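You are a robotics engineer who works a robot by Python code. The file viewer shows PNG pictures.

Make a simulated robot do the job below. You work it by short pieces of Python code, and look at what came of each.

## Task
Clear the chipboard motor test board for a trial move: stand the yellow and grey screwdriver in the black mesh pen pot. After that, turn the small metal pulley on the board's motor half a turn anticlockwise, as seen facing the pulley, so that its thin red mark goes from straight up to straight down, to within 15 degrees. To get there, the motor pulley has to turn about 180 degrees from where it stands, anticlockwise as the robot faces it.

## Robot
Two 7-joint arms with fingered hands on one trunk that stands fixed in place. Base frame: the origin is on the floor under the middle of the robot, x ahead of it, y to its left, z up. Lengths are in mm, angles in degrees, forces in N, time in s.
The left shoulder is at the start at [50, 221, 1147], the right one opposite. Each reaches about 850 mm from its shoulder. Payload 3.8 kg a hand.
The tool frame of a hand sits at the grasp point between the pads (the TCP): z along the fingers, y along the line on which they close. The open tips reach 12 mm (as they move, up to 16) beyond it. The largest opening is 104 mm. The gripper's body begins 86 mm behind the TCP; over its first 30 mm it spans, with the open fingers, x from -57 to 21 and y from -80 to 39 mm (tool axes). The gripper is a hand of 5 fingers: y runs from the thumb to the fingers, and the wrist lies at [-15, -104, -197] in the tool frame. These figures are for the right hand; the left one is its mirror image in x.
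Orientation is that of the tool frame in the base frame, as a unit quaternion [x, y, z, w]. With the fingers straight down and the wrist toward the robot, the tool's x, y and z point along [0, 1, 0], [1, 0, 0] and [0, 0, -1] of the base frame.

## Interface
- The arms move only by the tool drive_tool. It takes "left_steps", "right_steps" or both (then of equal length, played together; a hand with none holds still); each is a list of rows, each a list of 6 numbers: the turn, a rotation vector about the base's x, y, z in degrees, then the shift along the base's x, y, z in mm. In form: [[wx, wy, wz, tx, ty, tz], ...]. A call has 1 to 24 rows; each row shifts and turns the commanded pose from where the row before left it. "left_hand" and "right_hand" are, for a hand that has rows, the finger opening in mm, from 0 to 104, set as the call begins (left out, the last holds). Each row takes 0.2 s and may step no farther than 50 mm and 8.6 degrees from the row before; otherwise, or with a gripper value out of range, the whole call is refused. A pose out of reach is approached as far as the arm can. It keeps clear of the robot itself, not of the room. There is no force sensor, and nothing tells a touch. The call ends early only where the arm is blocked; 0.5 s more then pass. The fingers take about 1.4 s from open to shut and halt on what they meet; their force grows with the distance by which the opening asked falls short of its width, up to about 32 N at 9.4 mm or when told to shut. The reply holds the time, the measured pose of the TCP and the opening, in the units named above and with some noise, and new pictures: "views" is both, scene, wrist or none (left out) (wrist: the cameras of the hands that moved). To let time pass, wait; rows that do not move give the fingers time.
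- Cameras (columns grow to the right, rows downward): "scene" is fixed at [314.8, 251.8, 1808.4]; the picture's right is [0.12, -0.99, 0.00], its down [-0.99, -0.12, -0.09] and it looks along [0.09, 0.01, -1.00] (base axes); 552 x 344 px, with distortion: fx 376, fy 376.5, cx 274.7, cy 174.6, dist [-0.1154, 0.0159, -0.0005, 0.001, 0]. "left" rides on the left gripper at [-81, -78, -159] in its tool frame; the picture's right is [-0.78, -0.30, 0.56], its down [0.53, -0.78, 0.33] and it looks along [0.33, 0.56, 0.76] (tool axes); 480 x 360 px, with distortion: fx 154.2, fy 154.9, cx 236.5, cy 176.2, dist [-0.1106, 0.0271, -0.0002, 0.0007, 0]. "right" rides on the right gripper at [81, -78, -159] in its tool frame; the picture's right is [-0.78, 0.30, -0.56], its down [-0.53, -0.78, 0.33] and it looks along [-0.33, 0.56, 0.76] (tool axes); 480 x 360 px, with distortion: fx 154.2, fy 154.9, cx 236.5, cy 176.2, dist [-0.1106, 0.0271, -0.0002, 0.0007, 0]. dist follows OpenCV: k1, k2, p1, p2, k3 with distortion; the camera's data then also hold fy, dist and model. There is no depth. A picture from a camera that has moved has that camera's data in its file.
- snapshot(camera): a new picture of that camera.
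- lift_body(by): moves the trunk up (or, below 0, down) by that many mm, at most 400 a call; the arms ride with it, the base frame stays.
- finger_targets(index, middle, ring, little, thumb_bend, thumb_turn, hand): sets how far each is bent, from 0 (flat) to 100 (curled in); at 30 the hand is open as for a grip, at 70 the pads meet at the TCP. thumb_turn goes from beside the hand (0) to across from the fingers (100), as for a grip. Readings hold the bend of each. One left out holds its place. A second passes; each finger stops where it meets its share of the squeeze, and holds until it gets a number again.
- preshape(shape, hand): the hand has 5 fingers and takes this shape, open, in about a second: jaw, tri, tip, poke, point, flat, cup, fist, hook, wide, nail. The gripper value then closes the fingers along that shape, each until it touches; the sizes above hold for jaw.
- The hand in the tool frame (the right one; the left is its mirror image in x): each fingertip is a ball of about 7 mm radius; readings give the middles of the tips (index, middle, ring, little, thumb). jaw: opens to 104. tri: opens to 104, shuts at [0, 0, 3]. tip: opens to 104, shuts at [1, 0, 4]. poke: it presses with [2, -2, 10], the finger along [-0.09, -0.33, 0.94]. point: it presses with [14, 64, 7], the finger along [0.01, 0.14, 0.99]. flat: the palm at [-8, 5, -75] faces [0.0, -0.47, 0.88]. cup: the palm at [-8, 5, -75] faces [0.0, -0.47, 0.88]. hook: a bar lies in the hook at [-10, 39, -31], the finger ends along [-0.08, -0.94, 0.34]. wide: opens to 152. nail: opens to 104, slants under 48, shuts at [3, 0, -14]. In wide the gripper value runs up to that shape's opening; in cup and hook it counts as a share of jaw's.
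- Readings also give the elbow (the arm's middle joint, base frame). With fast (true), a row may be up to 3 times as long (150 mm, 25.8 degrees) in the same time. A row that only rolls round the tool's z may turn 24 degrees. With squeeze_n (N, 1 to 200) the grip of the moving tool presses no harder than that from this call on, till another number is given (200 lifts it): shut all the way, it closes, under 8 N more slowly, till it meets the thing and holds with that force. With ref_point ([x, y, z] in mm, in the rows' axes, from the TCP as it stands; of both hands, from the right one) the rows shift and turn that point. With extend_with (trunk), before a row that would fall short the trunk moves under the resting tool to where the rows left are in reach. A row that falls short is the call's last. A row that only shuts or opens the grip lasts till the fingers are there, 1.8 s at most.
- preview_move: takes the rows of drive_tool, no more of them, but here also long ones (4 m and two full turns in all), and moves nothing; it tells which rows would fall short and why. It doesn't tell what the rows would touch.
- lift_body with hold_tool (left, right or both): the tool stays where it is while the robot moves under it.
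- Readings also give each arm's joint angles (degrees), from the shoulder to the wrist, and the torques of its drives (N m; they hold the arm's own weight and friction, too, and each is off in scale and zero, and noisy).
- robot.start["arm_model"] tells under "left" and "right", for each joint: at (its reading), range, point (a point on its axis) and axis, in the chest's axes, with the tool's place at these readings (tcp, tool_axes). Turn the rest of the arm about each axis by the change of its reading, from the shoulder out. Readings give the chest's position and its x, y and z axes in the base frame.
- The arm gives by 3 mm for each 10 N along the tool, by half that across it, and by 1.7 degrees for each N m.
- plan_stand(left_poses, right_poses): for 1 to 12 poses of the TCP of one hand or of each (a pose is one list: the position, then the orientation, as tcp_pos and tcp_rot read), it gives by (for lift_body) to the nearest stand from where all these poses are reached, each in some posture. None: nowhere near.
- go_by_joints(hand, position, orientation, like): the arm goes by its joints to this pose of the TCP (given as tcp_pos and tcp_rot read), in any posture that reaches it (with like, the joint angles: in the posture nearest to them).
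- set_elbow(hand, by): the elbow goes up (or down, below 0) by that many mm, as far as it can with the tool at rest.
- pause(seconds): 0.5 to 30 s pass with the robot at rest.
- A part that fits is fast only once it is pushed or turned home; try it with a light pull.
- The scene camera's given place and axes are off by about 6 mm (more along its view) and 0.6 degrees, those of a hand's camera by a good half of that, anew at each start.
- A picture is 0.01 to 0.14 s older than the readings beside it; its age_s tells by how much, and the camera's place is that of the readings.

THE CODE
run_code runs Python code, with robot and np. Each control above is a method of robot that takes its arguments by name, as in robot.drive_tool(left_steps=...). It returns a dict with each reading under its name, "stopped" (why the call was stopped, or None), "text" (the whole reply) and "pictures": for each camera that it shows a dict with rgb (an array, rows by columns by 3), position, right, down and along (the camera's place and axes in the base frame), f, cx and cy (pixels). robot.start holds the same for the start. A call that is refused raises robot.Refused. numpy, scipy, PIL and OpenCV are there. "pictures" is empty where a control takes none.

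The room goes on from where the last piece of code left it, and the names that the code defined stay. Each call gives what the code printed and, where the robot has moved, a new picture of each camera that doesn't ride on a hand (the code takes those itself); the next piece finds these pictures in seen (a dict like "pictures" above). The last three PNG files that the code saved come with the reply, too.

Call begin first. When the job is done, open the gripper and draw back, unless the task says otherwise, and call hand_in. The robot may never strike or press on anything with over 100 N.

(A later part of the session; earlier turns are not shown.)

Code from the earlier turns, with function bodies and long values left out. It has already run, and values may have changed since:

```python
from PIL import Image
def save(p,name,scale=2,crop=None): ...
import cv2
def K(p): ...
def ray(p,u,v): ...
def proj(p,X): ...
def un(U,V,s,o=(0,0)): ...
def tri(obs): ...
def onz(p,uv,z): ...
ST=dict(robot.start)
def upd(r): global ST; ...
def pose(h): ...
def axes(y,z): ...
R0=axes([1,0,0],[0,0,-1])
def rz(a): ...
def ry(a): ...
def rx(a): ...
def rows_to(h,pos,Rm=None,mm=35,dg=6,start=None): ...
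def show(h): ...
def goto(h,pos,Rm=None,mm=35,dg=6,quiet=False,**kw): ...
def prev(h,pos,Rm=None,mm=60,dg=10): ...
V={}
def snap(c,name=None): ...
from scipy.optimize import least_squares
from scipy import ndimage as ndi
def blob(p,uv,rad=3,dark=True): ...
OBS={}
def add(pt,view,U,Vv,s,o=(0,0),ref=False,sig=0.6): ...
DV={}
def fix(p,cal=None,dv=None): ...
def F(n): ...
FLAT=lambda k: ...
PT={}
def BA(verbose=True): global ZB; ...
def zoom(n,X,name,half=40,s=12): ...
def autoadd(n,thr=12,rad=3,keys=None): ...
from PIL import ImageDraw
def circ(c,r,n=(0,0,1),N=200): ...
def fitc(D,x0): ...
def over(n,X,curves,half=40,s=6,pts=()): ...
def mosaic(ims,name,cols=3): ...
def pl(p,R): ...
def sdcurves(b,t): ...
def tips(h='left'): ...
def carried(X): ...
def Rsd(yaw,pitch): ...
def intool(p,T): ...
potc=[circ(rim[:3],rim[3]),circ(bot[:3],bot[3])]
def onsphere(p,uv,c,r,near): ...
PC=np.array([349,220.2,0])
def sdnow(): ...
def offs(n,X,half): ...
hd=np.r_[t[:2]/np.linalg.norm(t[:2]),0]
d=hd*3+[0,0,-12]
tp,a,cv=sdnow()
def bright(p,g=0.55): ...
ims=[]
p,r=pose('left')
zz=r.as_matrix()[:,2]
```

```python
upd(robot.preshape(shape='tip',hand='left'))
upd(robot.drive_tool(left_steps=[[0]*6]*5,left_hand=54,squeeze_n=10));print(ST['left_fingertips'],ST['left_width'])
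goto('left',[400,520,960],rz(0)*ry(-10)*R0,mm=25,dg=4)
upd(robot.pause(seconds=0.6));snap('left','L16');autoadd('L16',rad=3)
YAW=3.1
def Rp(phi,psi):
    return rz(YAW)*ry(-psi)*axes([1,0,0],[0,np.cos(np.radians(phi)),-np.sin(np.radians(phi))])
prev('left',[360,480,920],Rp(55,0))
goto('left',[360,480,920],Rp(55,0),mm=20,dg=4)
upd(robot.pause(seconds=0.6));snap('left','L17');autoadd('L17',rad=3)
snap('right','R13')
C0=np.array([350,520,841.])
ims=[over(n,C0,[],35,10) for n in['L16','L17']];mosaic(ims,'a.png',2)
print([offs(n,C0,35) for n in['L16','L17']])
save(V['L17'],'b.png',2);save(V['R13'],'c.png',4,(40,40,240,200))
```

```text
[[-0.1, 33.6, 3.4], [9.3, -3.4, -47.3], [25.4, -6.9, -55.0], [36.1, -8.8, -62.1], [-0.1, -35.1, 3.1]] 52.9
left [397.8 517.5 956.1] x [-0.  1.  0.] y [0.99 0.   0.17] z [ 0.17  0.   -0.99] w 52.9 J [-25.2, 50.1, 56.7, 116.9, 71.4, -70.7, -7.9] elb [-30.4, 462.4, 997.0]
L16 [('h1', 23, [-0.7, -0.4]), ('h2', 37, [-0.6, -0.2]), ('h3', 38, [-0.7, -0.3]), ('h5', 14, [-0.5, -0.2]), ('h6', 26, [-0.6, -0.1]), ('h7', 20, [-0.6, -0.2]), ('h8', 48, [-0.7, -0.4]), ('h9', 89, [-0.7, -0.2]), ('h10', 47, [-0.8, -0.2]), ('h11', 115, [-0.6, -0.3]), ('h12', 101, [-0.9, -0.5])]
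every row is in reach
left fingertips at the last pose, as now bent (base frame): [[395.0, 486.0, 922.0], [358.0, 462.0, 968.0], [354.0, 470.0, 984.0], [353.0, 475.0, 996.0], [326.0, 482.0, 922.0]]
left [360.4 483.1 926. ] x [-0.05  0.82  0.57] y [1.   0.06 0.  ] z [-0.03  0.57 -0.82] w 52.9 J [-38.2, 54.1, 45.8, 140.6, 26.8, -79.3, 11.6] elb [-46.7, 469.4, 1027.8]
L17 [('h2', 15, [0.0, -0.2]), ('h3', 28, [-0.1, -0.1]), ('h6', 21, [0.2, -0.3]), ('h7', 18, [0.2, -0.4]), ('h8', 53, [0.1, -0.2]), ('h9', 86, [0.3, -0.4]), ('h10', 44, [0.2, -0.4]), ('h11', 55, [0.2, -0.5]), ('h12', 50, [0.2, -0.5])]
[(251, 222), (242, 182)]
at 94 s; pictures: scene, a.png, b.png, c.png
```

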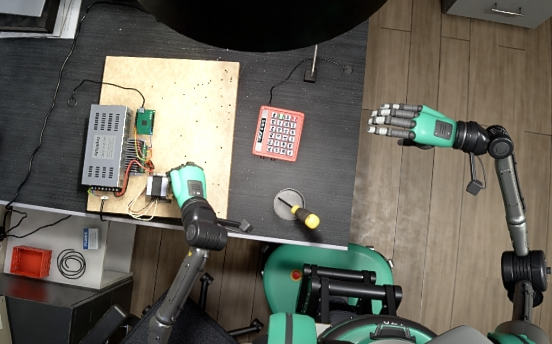

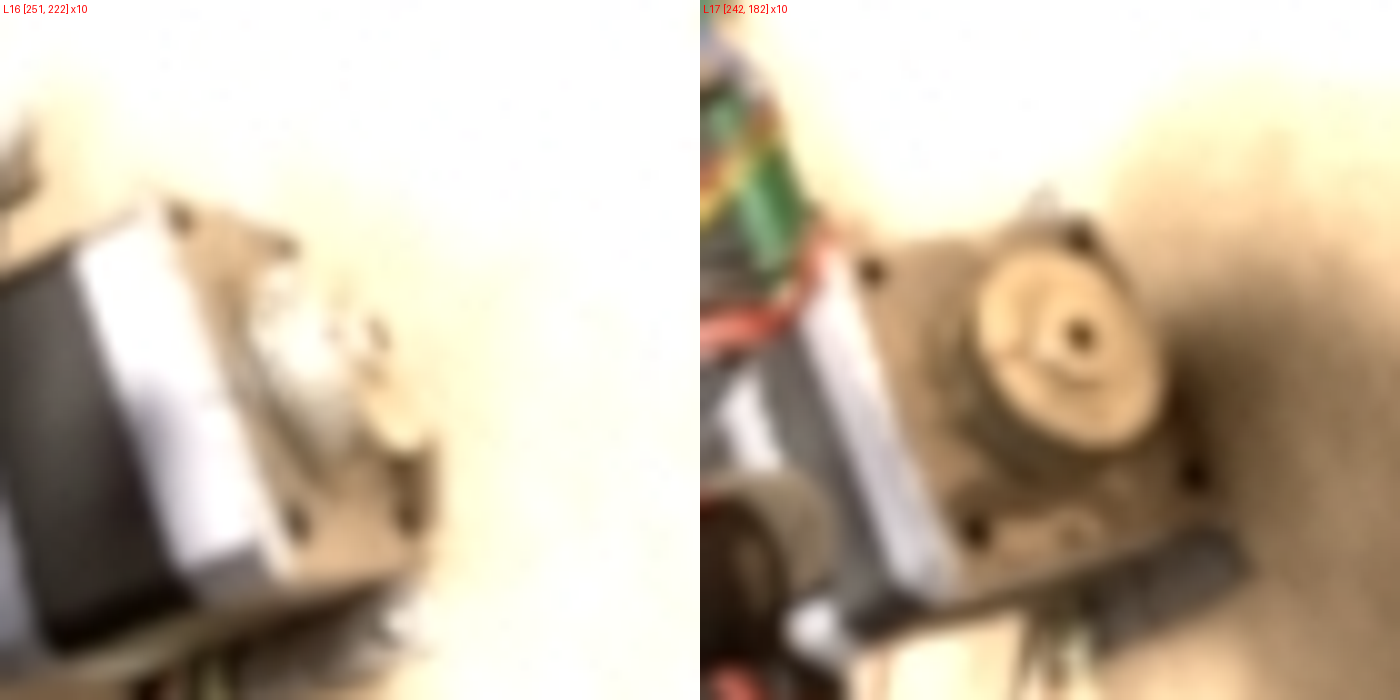

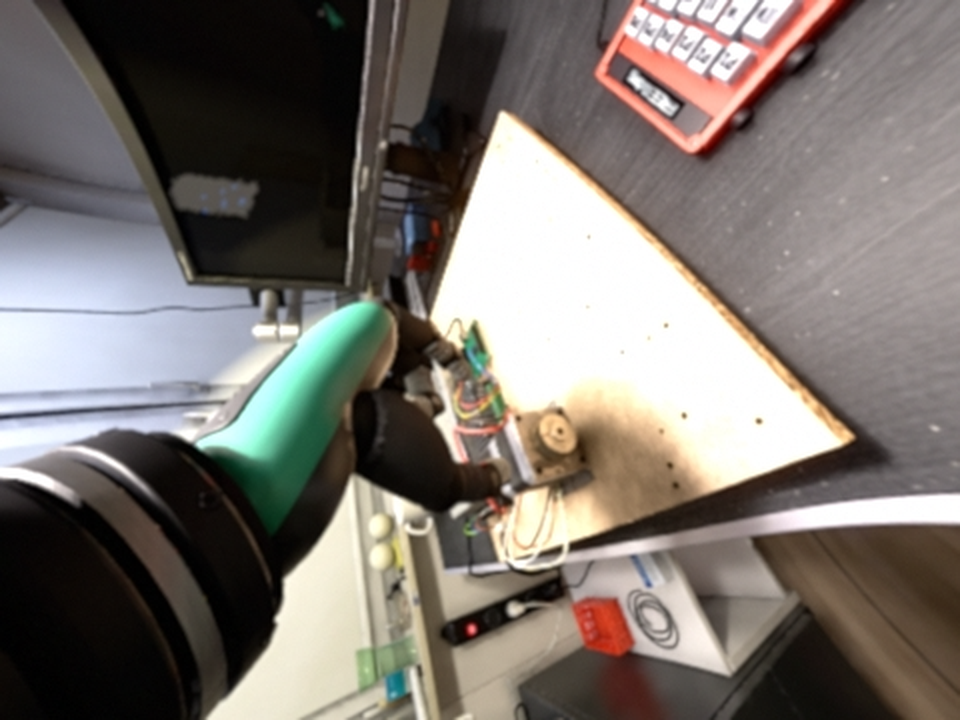

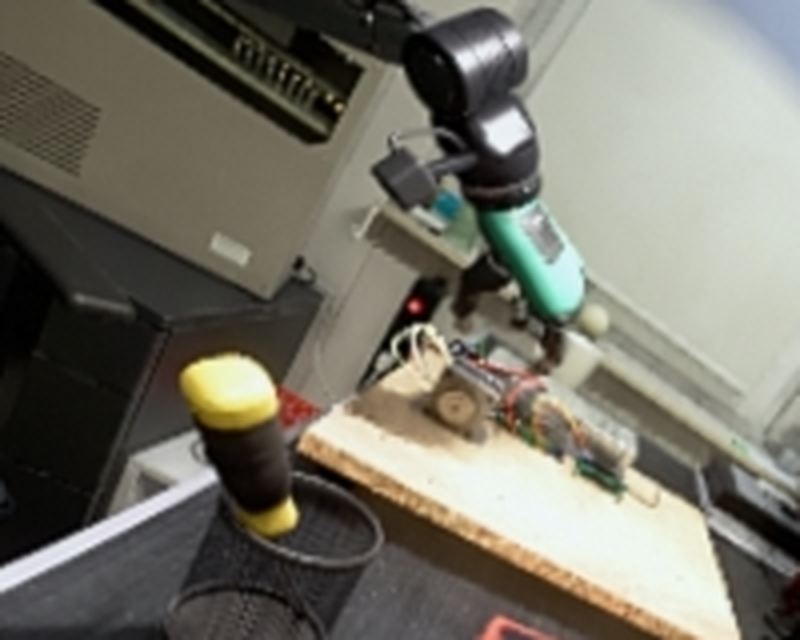

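```python
for k,(a,b) in dict(b2=(178,219),b4=(286,246),b1=(297,521),b3=(407,515),c=(378,335)).items(): add(k,'L16',a,b,10,(251,222),sig=0.4)
for k,(a,b) in dict(b2=(172,270),b4=(379,238),b1=(277,529),b3=(494,472),c=(379,335)).items(): add(k,'L17',a,b,10,(242,182),sig=0.3)
BA(False)
for k in['b1','b2','b3','b4','c','FR','NR']: print(k,PT[k].round(1))
print({k:v.round(1) for k,v in DV.items() if k in('L16','L17','L7','L6')})
AX=np.array([np.sin(np.radians(YAW)),-np.cos(np.radians(YAW)),0])
Bc=np.mean([PT[k] for k in['b1','b2','b3','b4']],0);print(Bc,(PT['c']-Bc),(PT['c']-Bc)@AX)
def fitflange(D,x0):
    def res(x):
        r=[]
        for n,(l,s,o) in D.items():
            uv=proj(F(n),circ(x[:3],x[3],AX,N=2000))
            for a in l: r.append(np.linalg.norm(uv-np.array(un(*a,s,o)),axis=1).min())
        return np.array(r)
    s=least_squares(res,x0,diff_step=3e-4);return s.x,s.fun
D=dict(R3=([(250,612),(330,520),(450,468),(600,458),(700,485),(750,555),(700,650),(590,705),(470,722),(330,690)],12,(18,175)),
 L17=([(277,320),(320,250),(380,258),(440,310),(466,385),(400,446),(320,405)],10,(242,182)),
 R2=([(417,590),(460,530),(540,517),(610,548),(632,600),(580,662),(520,670),(450,645)],10,(56,156)))
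fl,e=fitflange(D,[350,520,841,19]);print(fl,e.round(1),(fl[:3]-Bc)@AX)
def pcur(): return [circ(fl[:3],fl[3],AX),circ(fl[:3]-AX*9,fl[3],AX),circ(PT['c'],8.5,AX)]
mosaic([over(n,C0,pcur(),h,s,[PT[k] for k in['b1','b2','b3','b4','c']]) for n,h,s in[('R3',40,6),('L16',30,8),('L17',30,8),('S2',15,16),('L1',20,12),('L5',40,6)]],'a.png',3)
```

```text
cost 46.0479070248272 zb 808.6673411378249 +- 1.3756549454027582
scene [ 0.88 -0.04  0.16  0.45 -4.35 -0.73] [0.27 0.23 0.18 3.99 4.78 3.43]
left [-0.03  0.24 -0.24  0.73 -1.71  4.67] [0.13 0.13 0.14 1.09 0.87 0.95]
right [-0.08  0.04 -0.06 -1.23  3.96  3.09] [0.14 0.14 0.13 1.11 1.18 0.95]
b1 [328.6 528.6 862.7]
b2 [373.6 531.8 862.1]
b3 [328.8 528.  817.9]
b4 [373.9 531.8 816.9]
c [351.7 515.2 839.8]
FR [722.  402.4 808.7]
NR [282.1 379.  808.6]
{'L6': array([ 0.1,  0.1, -0. ,  0.2, -0.6, -0.6]), 'L16': array([-0. ,  0.1, -0. ,  0.6,  0.3,  0.4]), 'L17': array([-0. , -0. ,  0. , -0.3,  0.1, -0.3]), 'L7': array([ 0.1,  0. , -0. , -0. , -0.6, -0.2])}
[351.2023085  530.086256   839.91111518] [  0.53065518 -14.84135306  -0.15226334] 14.84833246916663
[352.18542333 520.30481934 837.95957581  17.11772751] [0.  0.7 0.2 0.1 0.4 0.4 0.6 0.1 0.5 0.2 0.  0.2 0.2 0.2 0.5 0.2 0.1 0.
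 0.2 0.6 0.6 0.1 0.2 0.1 0.1] 9.820288884091902
at 94 s; pictures: a.png
```

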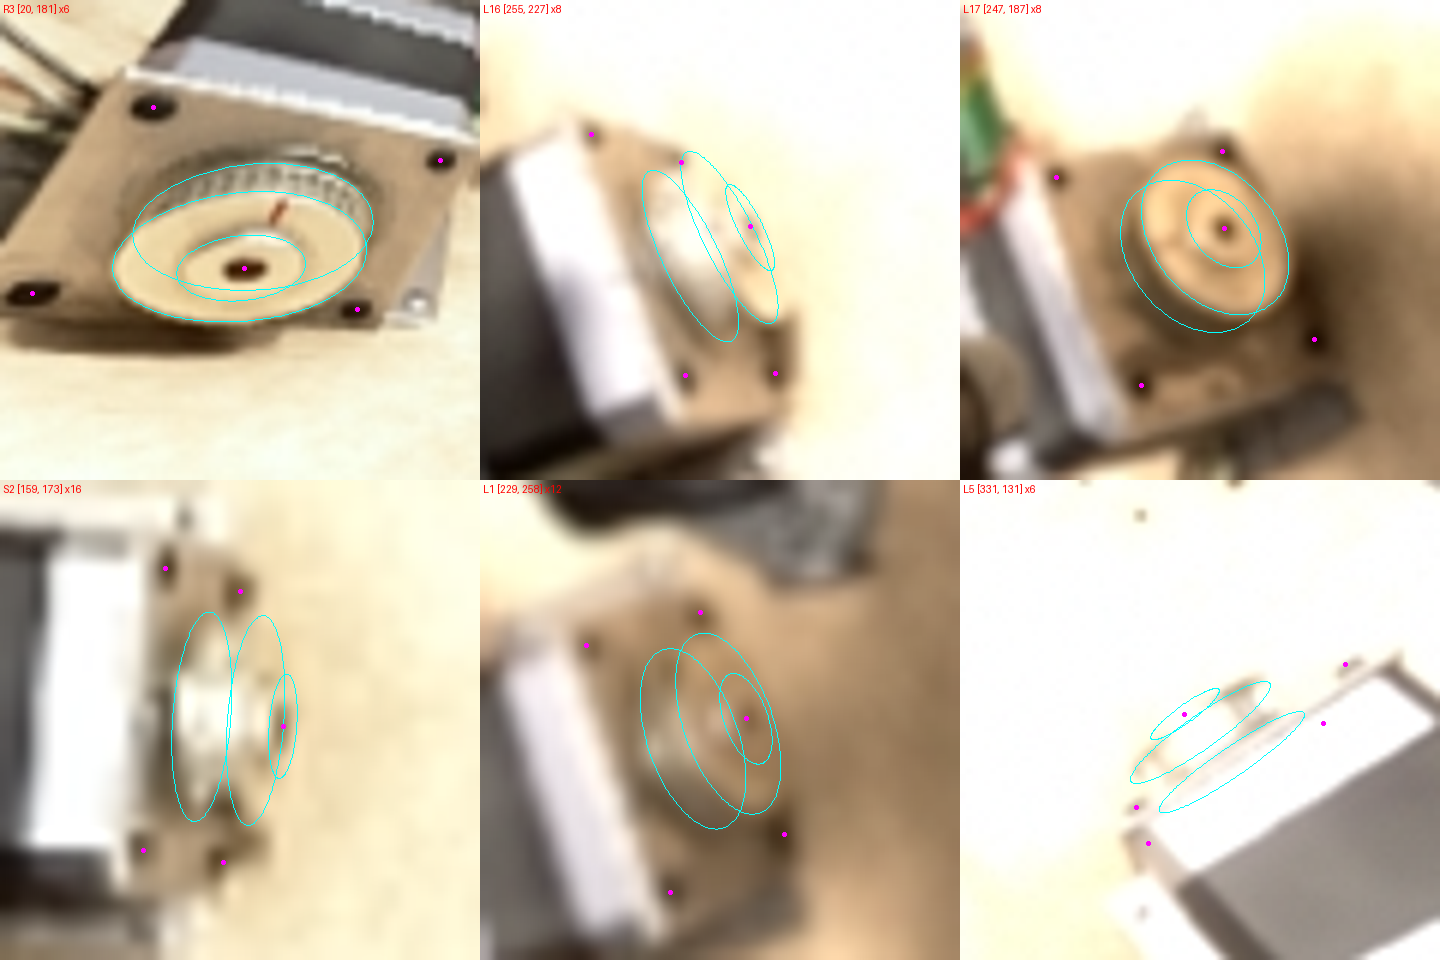

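```python
PHI=40
def G(d,up=0): return Bc+AX*d+[0,0,up]   # point on the axis, d mm in front of the bolt plane
FT=np.array([0,-0.7,3.2])
def mid():
    f=np.array(ST['left_fingertips']);p,r=pose('left');return p+r.apply((f[0]+f[4])/2)
def tcpfor(X,Rm): return X-Rm.apply(FT)
for psi in[-40,-35,25,30]:
    print(psi);prev('left',tcpfor(G(9),Rp(PHI,psi)),Rp(PHI,psi))
goto('left',tcpfor(G(45,40),Rp(PHI,0)),Rp(PHI,0),mm=15,dg=3)
goto('left',tcpfor(G(45,15),Rp(PHI,0)),Rp(PHI,0),mm=8,dg=3)
upd(robot.pause(seconds=0.6));snap('left','L18');autoadd('L18',rad=3);snap('right','R13')
print(mid()-G(45,15))
over('L18',mid(),pcur(),70,7,list(tips())+[PT[k] for k in['b1','b2','b3','b4','c']]).save('a.png')
save(V['R13'],'c.png',6,(70,70,220,190))
```

```text
-40
every row is in reach
left fingertips at the last pose, as now bent (base frame): [[377.0, 522.0, 816.0], [376.0, 488.0, 870.0], [385.0, 493.0, 886.0], [392.0, 495.0, 896.0], [325.0, 518.0, 861.0]]
-35
every row is in reach
left fingertips at the last pose, as now bent (base frame): [[379.0, 522.0, 818.0], [373.0, 488.0, 872.0], [380.0, 493.0, 888.0], [387.0, 495.0, 900.0], [323.0, 518.0, 859.0]]
25
every row is in reach
left fingertips at the last pose, as now bent (base frame): [[383.0, 522.0, 853.0], [334.0, 486.0, 873.0], [324.0, 490.0, 887.0], [317.0, 491.0, 899.0], [320.0, 518.0, 824.0]]
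30
every row is in reach
left fingertips at the last pose, as now bent (base frame): [[382.0, 522.0, 855.0], [331.0, 486.0, 871.0], [320.0, 490.0, 885.0], [312.0, 491.0, 895.0], [322.0, 518.0, 822.0]]
left [353.7 480.3 880.3] x [-0.03  0.64  0.77] y [ 1.    0.05 -0.  ] z [-0.04  0.77 -0.64] w 52.9 J [-42.9, 60.6, 28.6, 140.3, -0.3, -80.4, 22.6] elb [-34.8, 481.6, 1043.4]
left [356.5 484.2 857.1] x [-0.03  0.64  0.77] y [ 1.    0.06 -0.01] z [-0.05  0.77 -0.64] w 52.9 J [-41.4, 61.7, 23.4, 137.2, -3.3, -79.0, 26.1] elb [-29.2, 484.9, 1043.5]
L18 [('h6', 25, [-0.6, -0.8]), ('h7', 38, [-0.5, -0.5]), ('h8', 62, [-0.6, -0.8]), ('h9', 53, [-0.4, -0.8]), ('h10', 22, [-0.5, -0.9]), ('h11', 39, [-0.4, -0.9]), ('h12', 35, [-0.3, -1.3])]
[1.86479751 1.13282856 0.13522232]
at 98 s; pictures: scene, a.png, c.png
```

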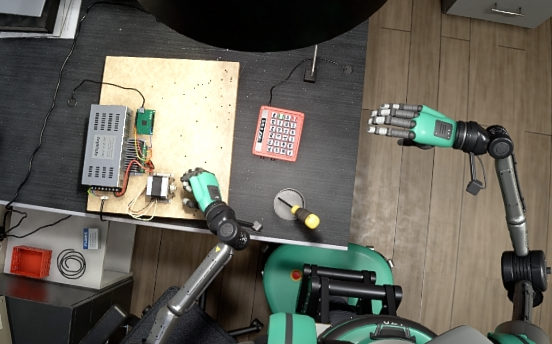

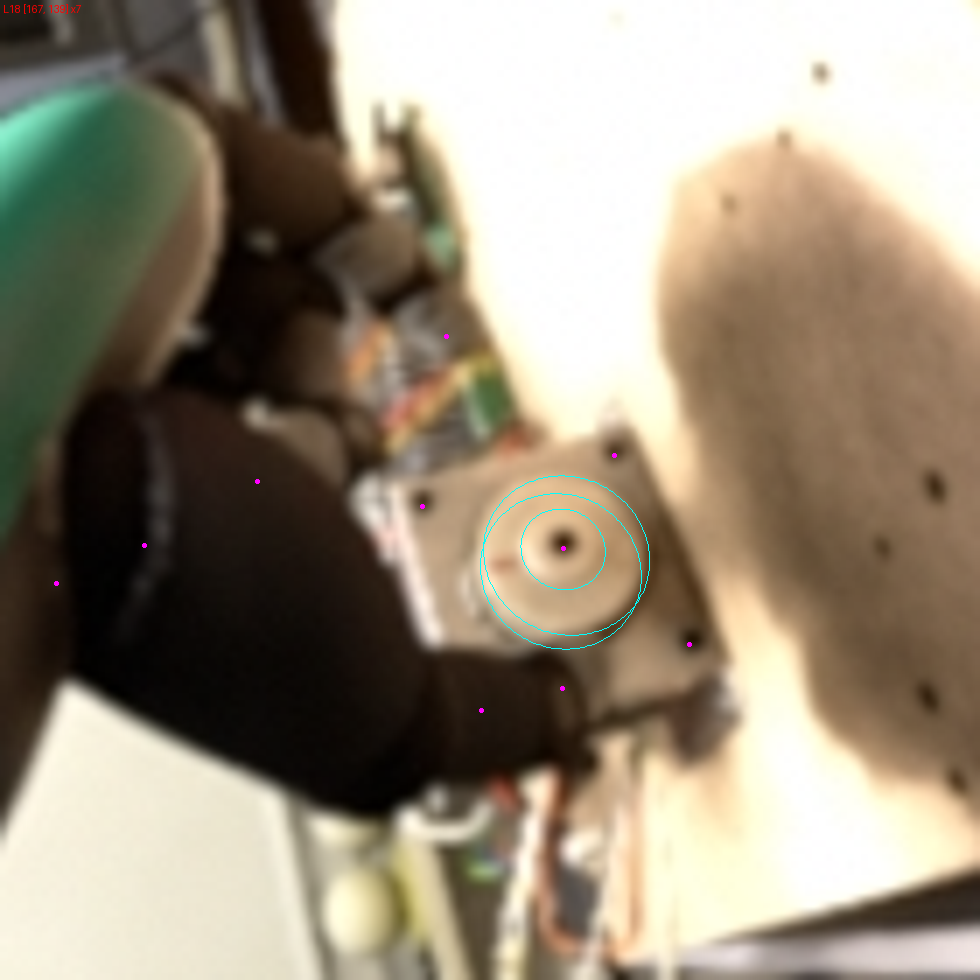

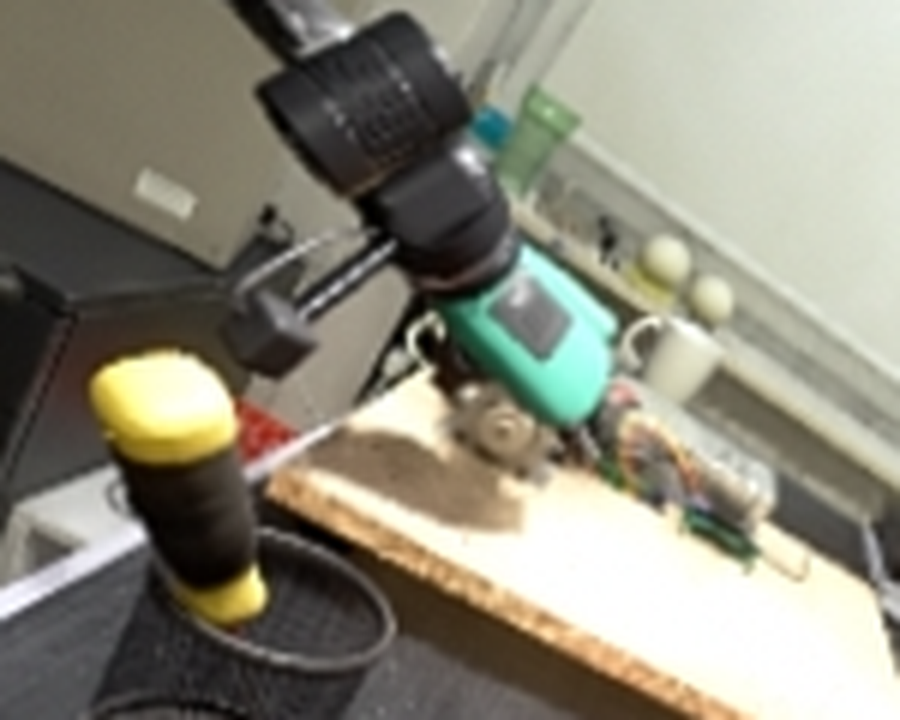

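```python
for k in['b1','b2','b3','b4','c']:
    b,a_=blob(V['L18'],proj(F('L18'),PT[k])[0],2);OBS[k]['L18']=(b,0.3)
upd(robot.drive_tool(left_steps=[[0]*6]*4,left_hand=45));print(ST['left_fingertips'],ST['left_width'])
def psinow():
    y=rz(-YAW).apply(pose('left')[1].as_matrix()[:,1]);return np.degrees(np.arctan2(y[2],y[0]))
def turn(dpsi,step=2.5,shift=np.zeros(3),**kw):
    n=int(np.ceil(abs(dpsi)/step));p,r=pose('left')
    row=list(map(float,np.r_[AX*dpsi/n,np.array(shift)/n]))
    return upd(robot.drive_tool(left_steps=[row]*n,ref_point=list(map(float,r.apply(FT))),**kw))
def ref(): p,r=pose('left');return p+r.apply(FT)
def loc(X): d=X-Bc;return np.array([d@rz(YAW).apply([1,0,0]),d@AX,d[2]]).round(1)
print(psinow(),loc(ref()))
turn(-32,4);print(psinow(),loc(ref()));show('left')
upd(robot.pause(seconds=0.5));snap('left','L19');print(loc(ref()))
for i in range(4):
    turn(15);print(round(psinow(),1),loc(ref()),ST['left_joint angles'])
upd(robot.pause(seconds=0.5));snap('left','L20');print(loc(ref()),V['L20']['position'])
for n in['L19','L20']:
    autoadd(n,rad=3);autoadd(n,rad=3,keys=['b1','b2','b3','b4','c'])
mosaic([over(n,C0,pcur(),60,6,[PT[k] for k in['b1','b2','b3','b4','c']]) for n in['L19','L20']],'a.png',2)
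snap('right','R13');save(V['R13'],'c.png',6,(70,70,220,190))
```

```text
[[0.0, 28.9, 3.9], [9.3, -3.4, -47.3], [25.4, -6.9, -55.0], [36.7, -7.7, -61.4], [-0.2, -30.6, 3.2]] 43.5
-0.37345258597828423 [ 2.  43.9 15.2]
-32.10093206081919 [ 1.6 43.9 16.4]
left [357.  484.  857.7] x [0.37 0.66 0.65] y [ 0.85  0.05 -0.53] z [-0.39  0.75 -0.54] w 43.6 J [-28.1, 100.4, 10.4, 124.0, 44.3, -83.6, 24.9] elb [107.6, 506.8, 1176.1]
[ 1.7 43.7 16.6]
-17.1 [ 1.5 43.4 14.6] [-2.0, 104.3, -21.5, 132.0, 30.5, -76.9, 43.1]
-1.9 [ 1.3 43.7 16.3] [1.0, 108.3, -33.1, 137.0, 12.2, -75.8, 64.3]
13.1 [ 1.7 43.6 16.1] [0.0, 106.9, -41.0, 138.4, -7.5, -81.6, 81.5]
28.0 [ 1.1 44.  16.2] [-3.2, 100.8, -45.7, 136.1, -25.9, -91.1, 92.8]
[ 1.2 44.  16.3] [277.1 304.7 855. ]
L19 [('h1', 51, [0.5, 0.0]), ('h2', 20, [0.0, 0.2]), ('h3', 34, [-0.2, -0.2]), ('h6', 29, [0.0, 0.0]), ('h7', 36, [0.1, 0.1]), ('h8', 55, [0.1, 0.3]), ('h9', 47, [0.3, 0.1]), ('h10', 30, [0.3, 0.1]), ('h11', 79, [0.1, 0.1]), ('h12', 77, [-0.0, 0.1])]
L19 [('b2', 43, [0.3, -0.2]), ('b3', 55, [0.7, -0.3]), ('b4', 65, [0.2, -0.5]), ('c', 94, [0.1, -0.1])]
L20 [('h8', 40, [-0.3, 0.4]), ('h9', 33, [-0.2, 0.7]), ('h10', 14, [-0.2, 0.4]), ('h11', 21, [-0.1, 0.9]), ('h12', 19, [-0.1, 0.4])]
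L20 [('b2', 87, [-0.1, -0.0]), ('b3', 62, [0.6, 0.8]), ('b4', 63, [0.4, -0.0]), ('c', 105, [0.0, 0.2])]
at 108 s; pictures: scene, a.png, c.png
```

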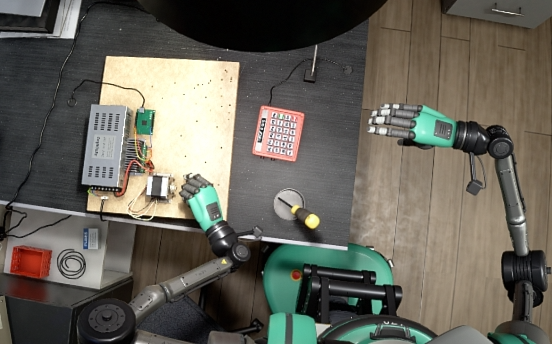

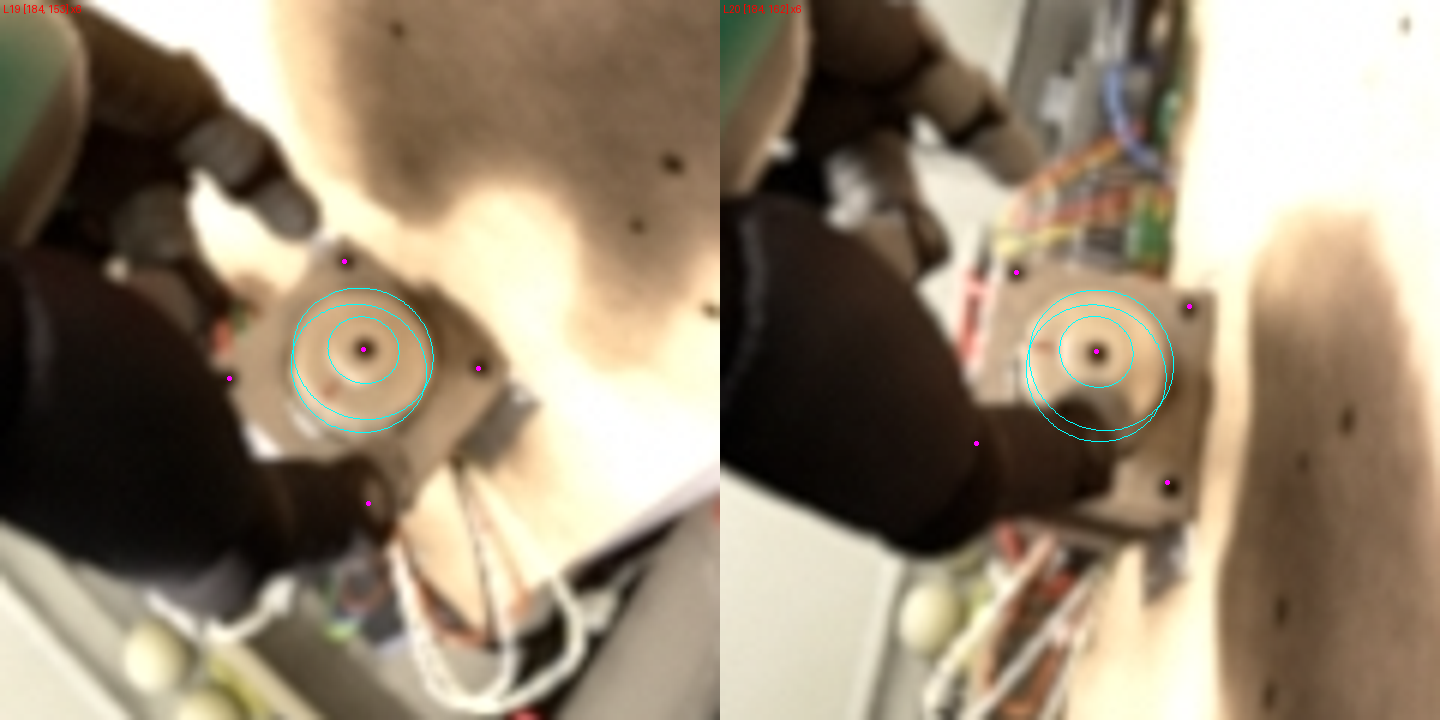

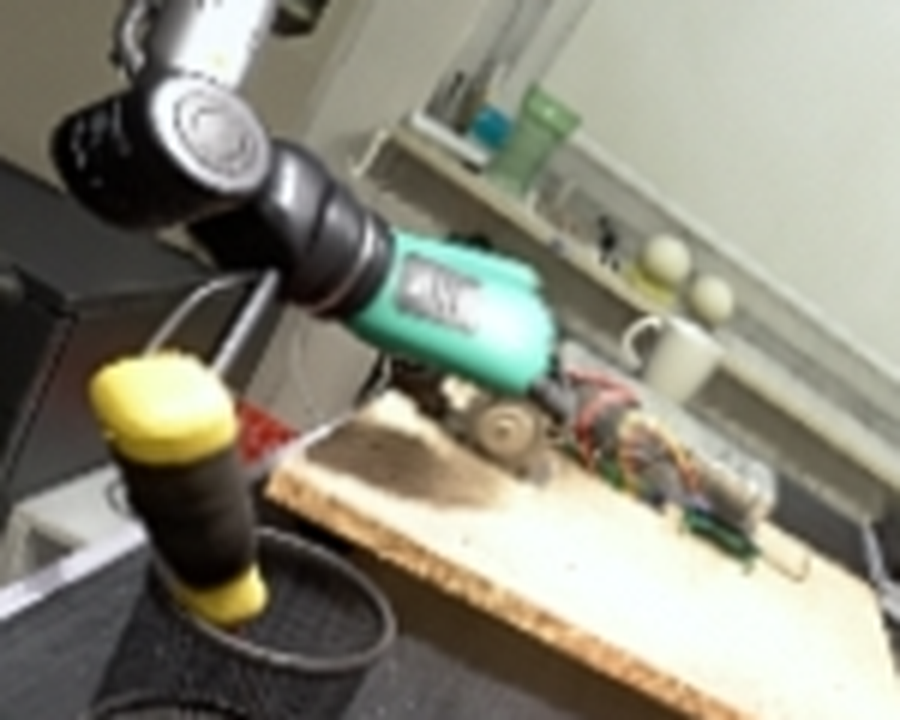

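```python
BA(False)
Bc=np.mean([PT[k] for k in['b1','b2','b3','b4']],0);print(Bc,loc(PT['c']),[loc(PT[k]) for k in['b1','b2','b3','b4']])
EX=rz(YAW).apply([1,0,0]);EZ=np.array([0,0,1.])
def rect(p,d=11.5,half=36,s=7,shift=(0,0)):
    n=int(2*half*s);g=(np.arange(n)+.5)/s-half
    xx,zz=np.meshgrid(g,-g);X=G(d)+xx[...,None]*EX+zz[...,None]*EZ
    uv=(proj(p,X.reshape(-1,3))+shift).reshape(n,n,2).astype(np.float32)
    return cv2.remap(np.asarray(p['rgb']).astype(np.uint8),uv[...,0],uv[...,1],cv2.INTER_CUBIC)
def mark(n):
    p=F(n);uv=proj(p,PT['c'])[0];b,a_=blob(p,uv,3);sh=np.array(b)-uv if b is not None and a_>15 else np.zeros(2)
    ang=np.arange(0,360,1.);rr=np.arange(10.5,14.6,.5)
    A_,R_=np.meshgrid(np.radians(ang),rr)
    X=G(11.5)+(-np.sin(A_)*R_)[...,None]*EX+(np.cos(A_)*R_)[...,None]*EZ
    uv=(proj(p,X.reshape(-1,3))+sh).reshape(len(rr),-1,2).astype(np.float32)
    I=cv2.remap(np.asarray(p['rgb']).astype(np.float32),uv[...,0],uv[...,1],cv2.INTER_CUBIC).mean(0)+5
    red=np.log(I[:,0]/I[:,1]);red=ndi.gaussian_filter1d(red,3,mode='wrap');red-=ndi.median_filter(red,61,mode='wrap')
    red*=I[:,0]>0.5*np.percentile(I[:,0],80)
    k=int(red.argmax())
    im=rect(p,shift=sh).astype(float);im=np.clip(im/np.percentile(im[180:320,180:320],98)*230,0,255).astype(np.uint8)
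    im=Image.fromarray(im);d=ImageDraw.Draw(im);c=im.width/2
    for t,col in[(k,(0,255,255)),(0,(0,255,0)),(180,(0,255,0))]:
        s_,c_=np.sin(np.radians(t)),np.cos(np.radians(t));d.line([c-s_*130,c-c_*130,c-s_*165,c-c_*165],fill=col,width=2)
    d.text((4,4),f'{n}: {k} deg anticlockwise from up',fill=(255,0,0))
    print(n,'mark',k,'strength',round(float(red[k]),3),'shift',sh.round(1))
    return im
def place(X,psi,mm=6,dg=4,tol=0.8,tries=2):
    Rm=Rp(PHI,psi);goto('left',tcpfor(X,Rm),Rm,mm=mm,dg=dg,quiet=True)
    for i in range(tries):
        e=X-ref()
        if np.abs(e).max()<tol: break
        upd(robot.drive_tool(left_steps=[list(map(float,np.r_[0,0,0,e*0.8]))]))
    print('psi',round(psinow(),1),'at',loc(ref()))
turn(-60,5)
place(G(22),-32)
upd(robot.pause(seconds=0.5));snap('left','L21')
mosaic([mark(n) for n in['R3','L18','L19','L21']],'a.png',4)
over('L21',ref(),pcur(),60,7,list(tips())).save('b.png');print([loc(t) for t in tips()])
```

```text
cost 64.42364892830702 zb 808.3918361128235 +- 0.751800086189437
scene [ 0.87 -0.04  0.17  0.65 -4.33 -0.86] [0.27 0.23 0.16 4.   4.77 3.27]
left [-0.12  0.19 -0.18  1.2  -2.13  4.56] [0.11 0.1  0.11 0.78 0.61 0.69]
right [-0.11  0.05 -0.09 -1.56  3.89  3.23] [0.13 0.13 0.12 1.   1.01 0.89]
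[351.25012753 530.84621996 838.69038477] [-0.4 15.6  0.7] [array([-22.5,  -0.4,  22.2]), array([22.3,  0.3, 23.1]), array([-22.7,   0.2, -22.5]), array([ 22.9,  -0.2, -22.8])]
psi -32.0 at [ 0.1 21.2 -0.6]
R3 mark 357 strength 0.21 shift [-1.   0.3]
L18 mark 0 strength 0.08 shift [-0.1 -0. ]
L19 mark 1 strength 0.077 shift [-0.1 -0. ]
L21 mark 359 strength 0.121 shift [-0.4  0.4]
[array([ 24.9,  20.9, -16.7]), array([18.7, 54.2, 34.3]), array([24.9, 49.8, 50.8]), array([30.9, 47.4, 62.1]), array([-25.5,  21.7,  15. ])]
at 113 s; pictures: scene, b.png
```

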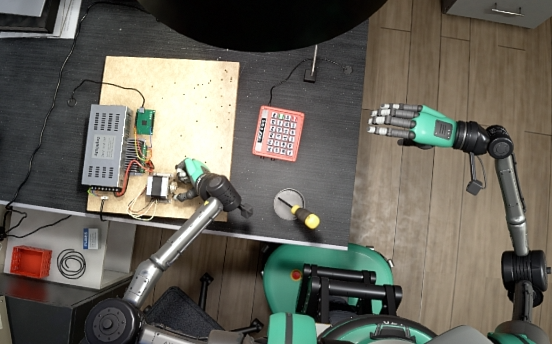

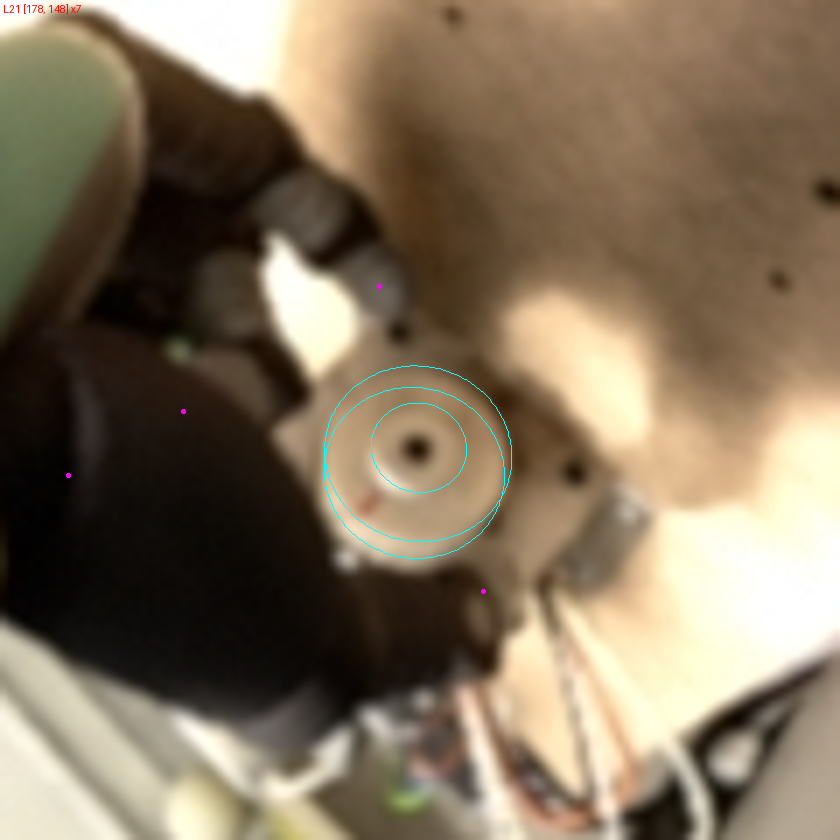

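```python
Bc=Bc+np.array([-0.2,0,0.35])
def fitfl2(D):
    def res(x):
        r=[]
        for n,(l,s,o) in D.items():
            uv=proj(F(n),circ(G(x[0]),x[1],AX,N=3000))
            for a in l: r.append(np.linalg.norm(uv-np.array(un(*a,s,o)),axis=1).min())
        return np.array(r)
    s=least_squares(res,[11.,17.],diff_step=1e-2);return s.x,s.fun
x,e=fitfl2(D);print(x,e.round(1))
def pcur(): return [circ(G(x[0]),x[1],AX),circ(G(2),x[1],AX),circ(G(15.6),8,AX)]
mosaic([over(n,G(10),pcur(),h,s) for n,h,s in[('R3',35,7),('L16',24,10),('L17',24,10),('L18',24,10),('L19',24,10),('L21',27,9)]],'fit1.png',3)
mosaic([mark(n) for n in['R3','L18','L21']],'m1.png',3)
```

```text
[12.16176792 16.92401451] [0.5 1.1 0.4 0.1 0.5 0.  0.2 0.3 0.6 0.3 0.  0.2 0.2 0.2 0.6 0.3 0.1 0.2
 0.1 0.6 0.7 0.2 0.  0.  0.1]
R3 mark 356 strength 0.207 shift [-1.   0.3]
L18 mark 359 strength 0.081 shift [-0.1 -0. ]
L21 mark 359 strength 0.12 shift [-0.4  0.4]
at 113 s; pictures: fit1.png, m1.png
```

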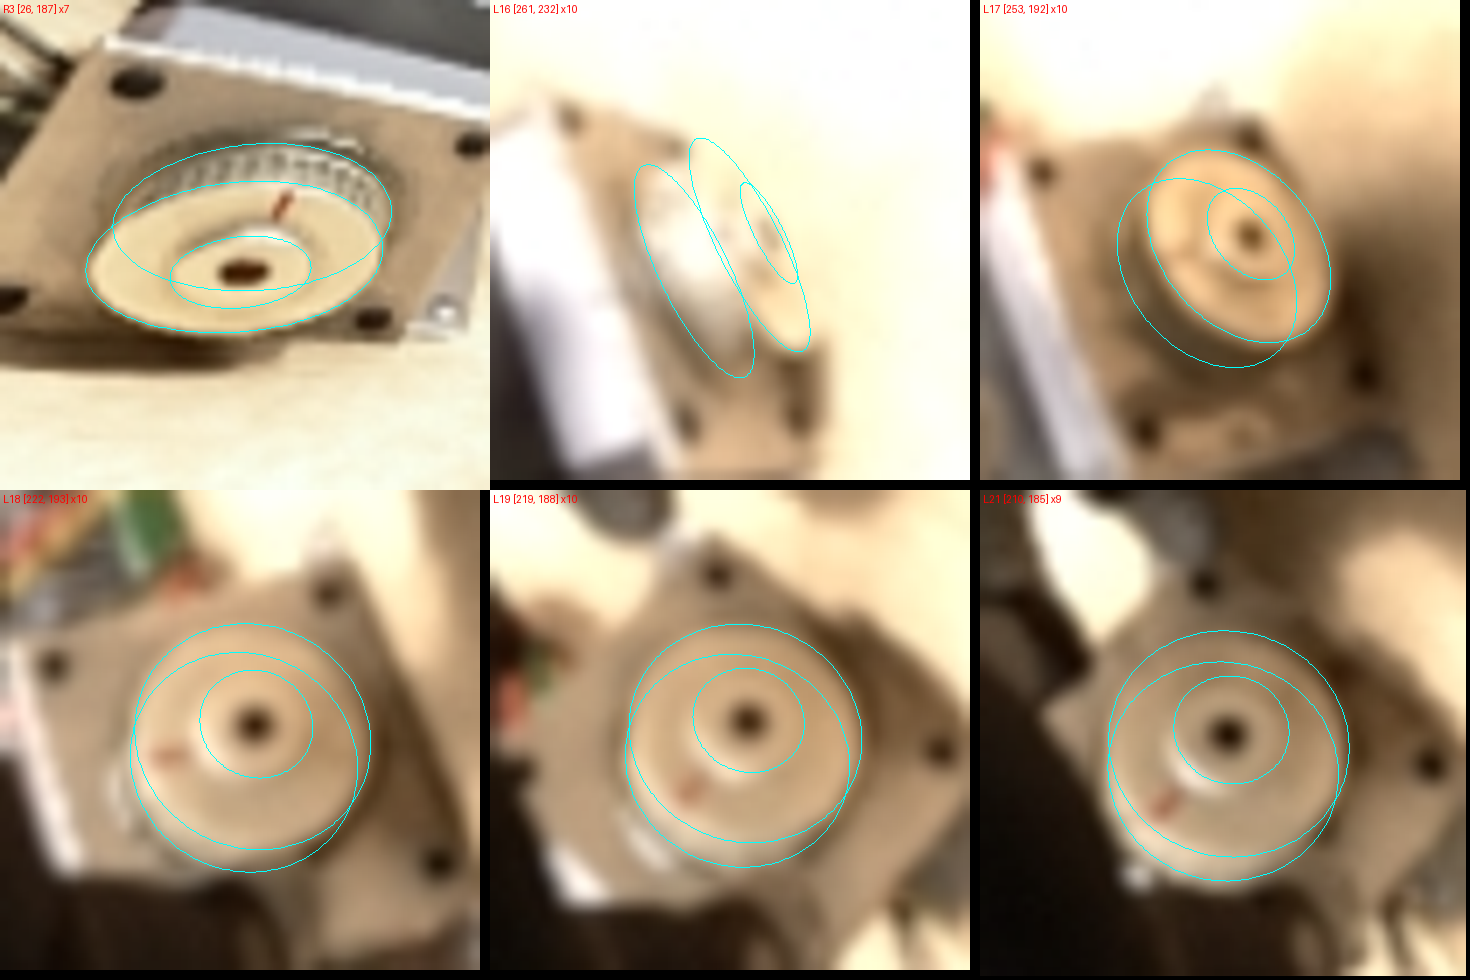

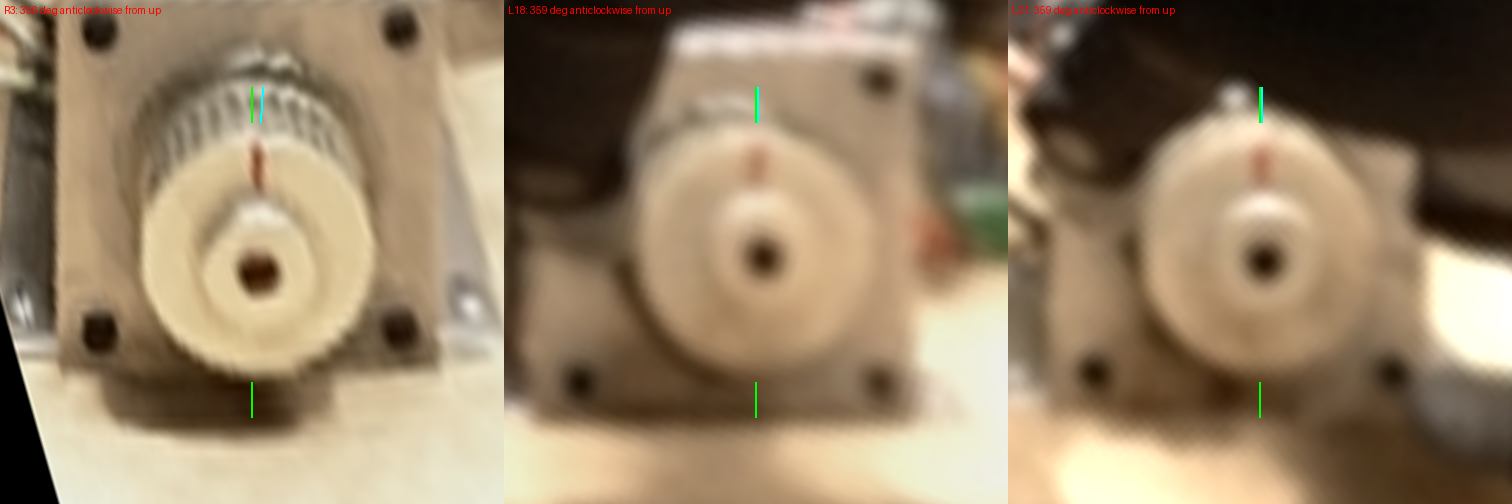

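```python
print(ST['left_joint torques'])
place(G(13),-32,mm=3);print(ST['left_joint torques'],ST['left_fingertips'])
place(G(9),-32,mm=2);print(ST['left_joint torques'],ST['left_fingertips'])
upd(robot.pause(seconds=0.5));snap('left','L22')
a=over('L22',ref(),pcur(),50,7,list(tips()))
upd(robot.drive_tool(left_steps=[[0]*6],left_hand=0,squeeze_n=10));upd(robot.pause(seconds=0.5))
print(ST['left_width'],ST['left_fingertips'],[loc(t) for t in tips()],ST['left_joint torques'])
snap('left','L23')
b=over('L23',ref(),pcur(),50,7,list(tips()))
mosaic([a,b],'g1.png',2)
mosaic([mark('L22'),mark('L23')],'m1.png',2)
```

```text
[6.91, 11.9, 5.85, 1.3, -0.69, -0.28, 0.02]
psi -32.1 at [-0.1 12.1 -0. ]
[6.53, 12.1, 5.41, 0.95, -0.6, -0.22, 0.07] [[0.0, 28.9, 3.9], [9.3, -3.4, -47.3], [25.4, -6.9, -55.0], [36.7, -7.7, -61.4], [-0.2, -30.6, 3.2]]
psi -31.9 at [-0.   8.4 -0.6]
[7.83, 13.09, 5.58, -0.48, -1.07, -0.46, -0.06] [[0.2, 30.8, 3.4], [9.3, -3.4, -47.3], [25.4, -6.9, -55.0], [36.7, -7.7, -61.4], [-0.5, -29.6, 3.4]]
28.8 [[-0.1, 17.7, 4.5], [8.8, -3.4, -48.1], [24.5, -6.6, -56.4], [35.7, -7.9, -63.0], [-1.2, -23.2, 3.4]] [array([ 16.4,   7.5, -10.8]), array([19.7, 42.1, 34.9]), array([26.2, 38.4, 51.3]), array([31.8, 36.3, 62.9]), array([-18.5,   8.9,  10.7])] [6.89, 12.8, 5.39, -0.25, -0.87, -0.64, -0.01]
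L22 mark 359 strength 0.105 shift [-0.5  0.2]
L23 mark 359 strength 0.138 shift [-1.   1.5]
at 119 s; pictures: scene, g1.png, m1.png
```

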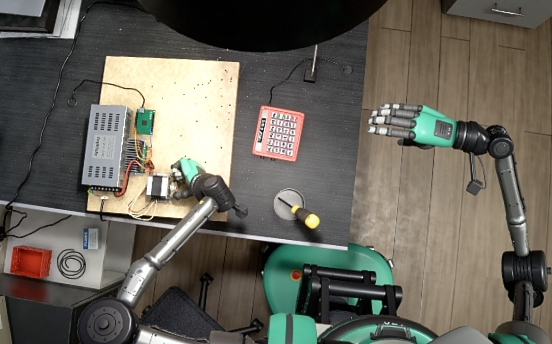

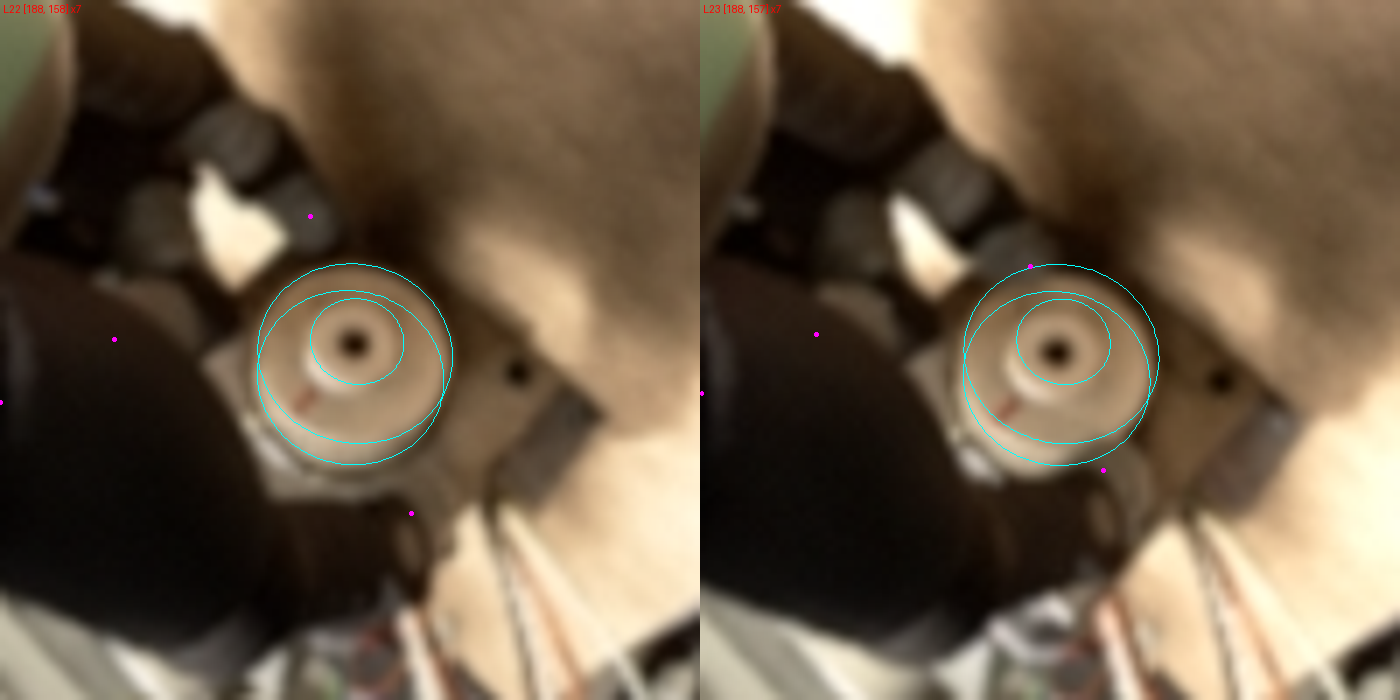

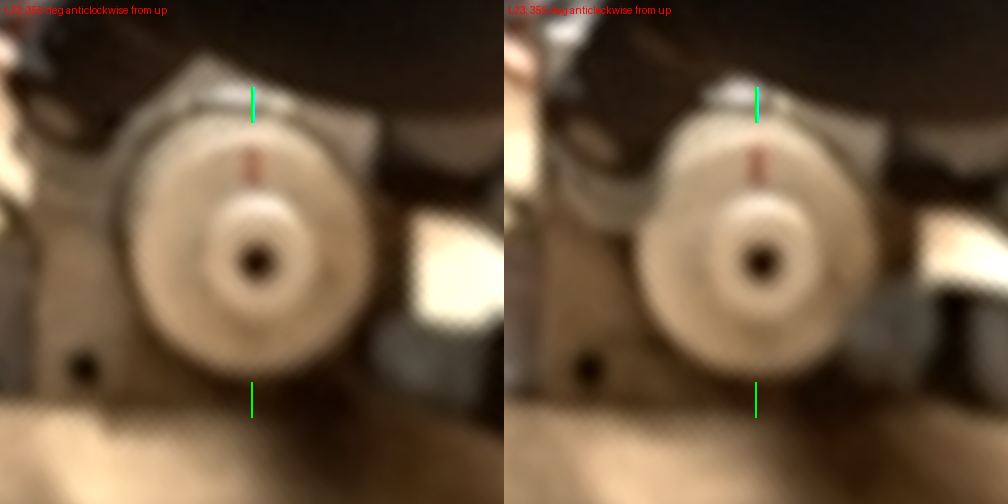

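```python
def stat(): print('psi',round(psinow(),1),'ref',loc(ref()),'w',ST['left_width'],'tips',loc(tips()[0]),loc(tips()[4]),'tq',ST['left_joint torques'])
ims=[]
for i in range(2):
    turn(10,2);stat();snap('left','L24');ims.append(mark('L24'))
mosaic(ims,'m2.png',2)
```

```text
psi -21.9 ref [-0.5  9.  -0.3] w 28.5 tips [17.1  8.5 -7.5] [-20.3  10.    8.6] tq [5.92, 12.29, 4.42, 0.06, -0.43, -0.64, 0.0]
L24 mark 1 strength 0.032 shift [-0.8  1.2]
psi -11.7 ref [-0.4  8.8  0.1] w 27.7 tips [18.2  8.2 -3.9] [-20.8   9.3   5.4] tq [5.44, 11.57, 4.2, 0.09, -0.45, -0.77, -0.03]
L24 mark 13 strength 0.035 shift [-0.2  0.7]
at 122 s; pictures: scene, m2.png
```

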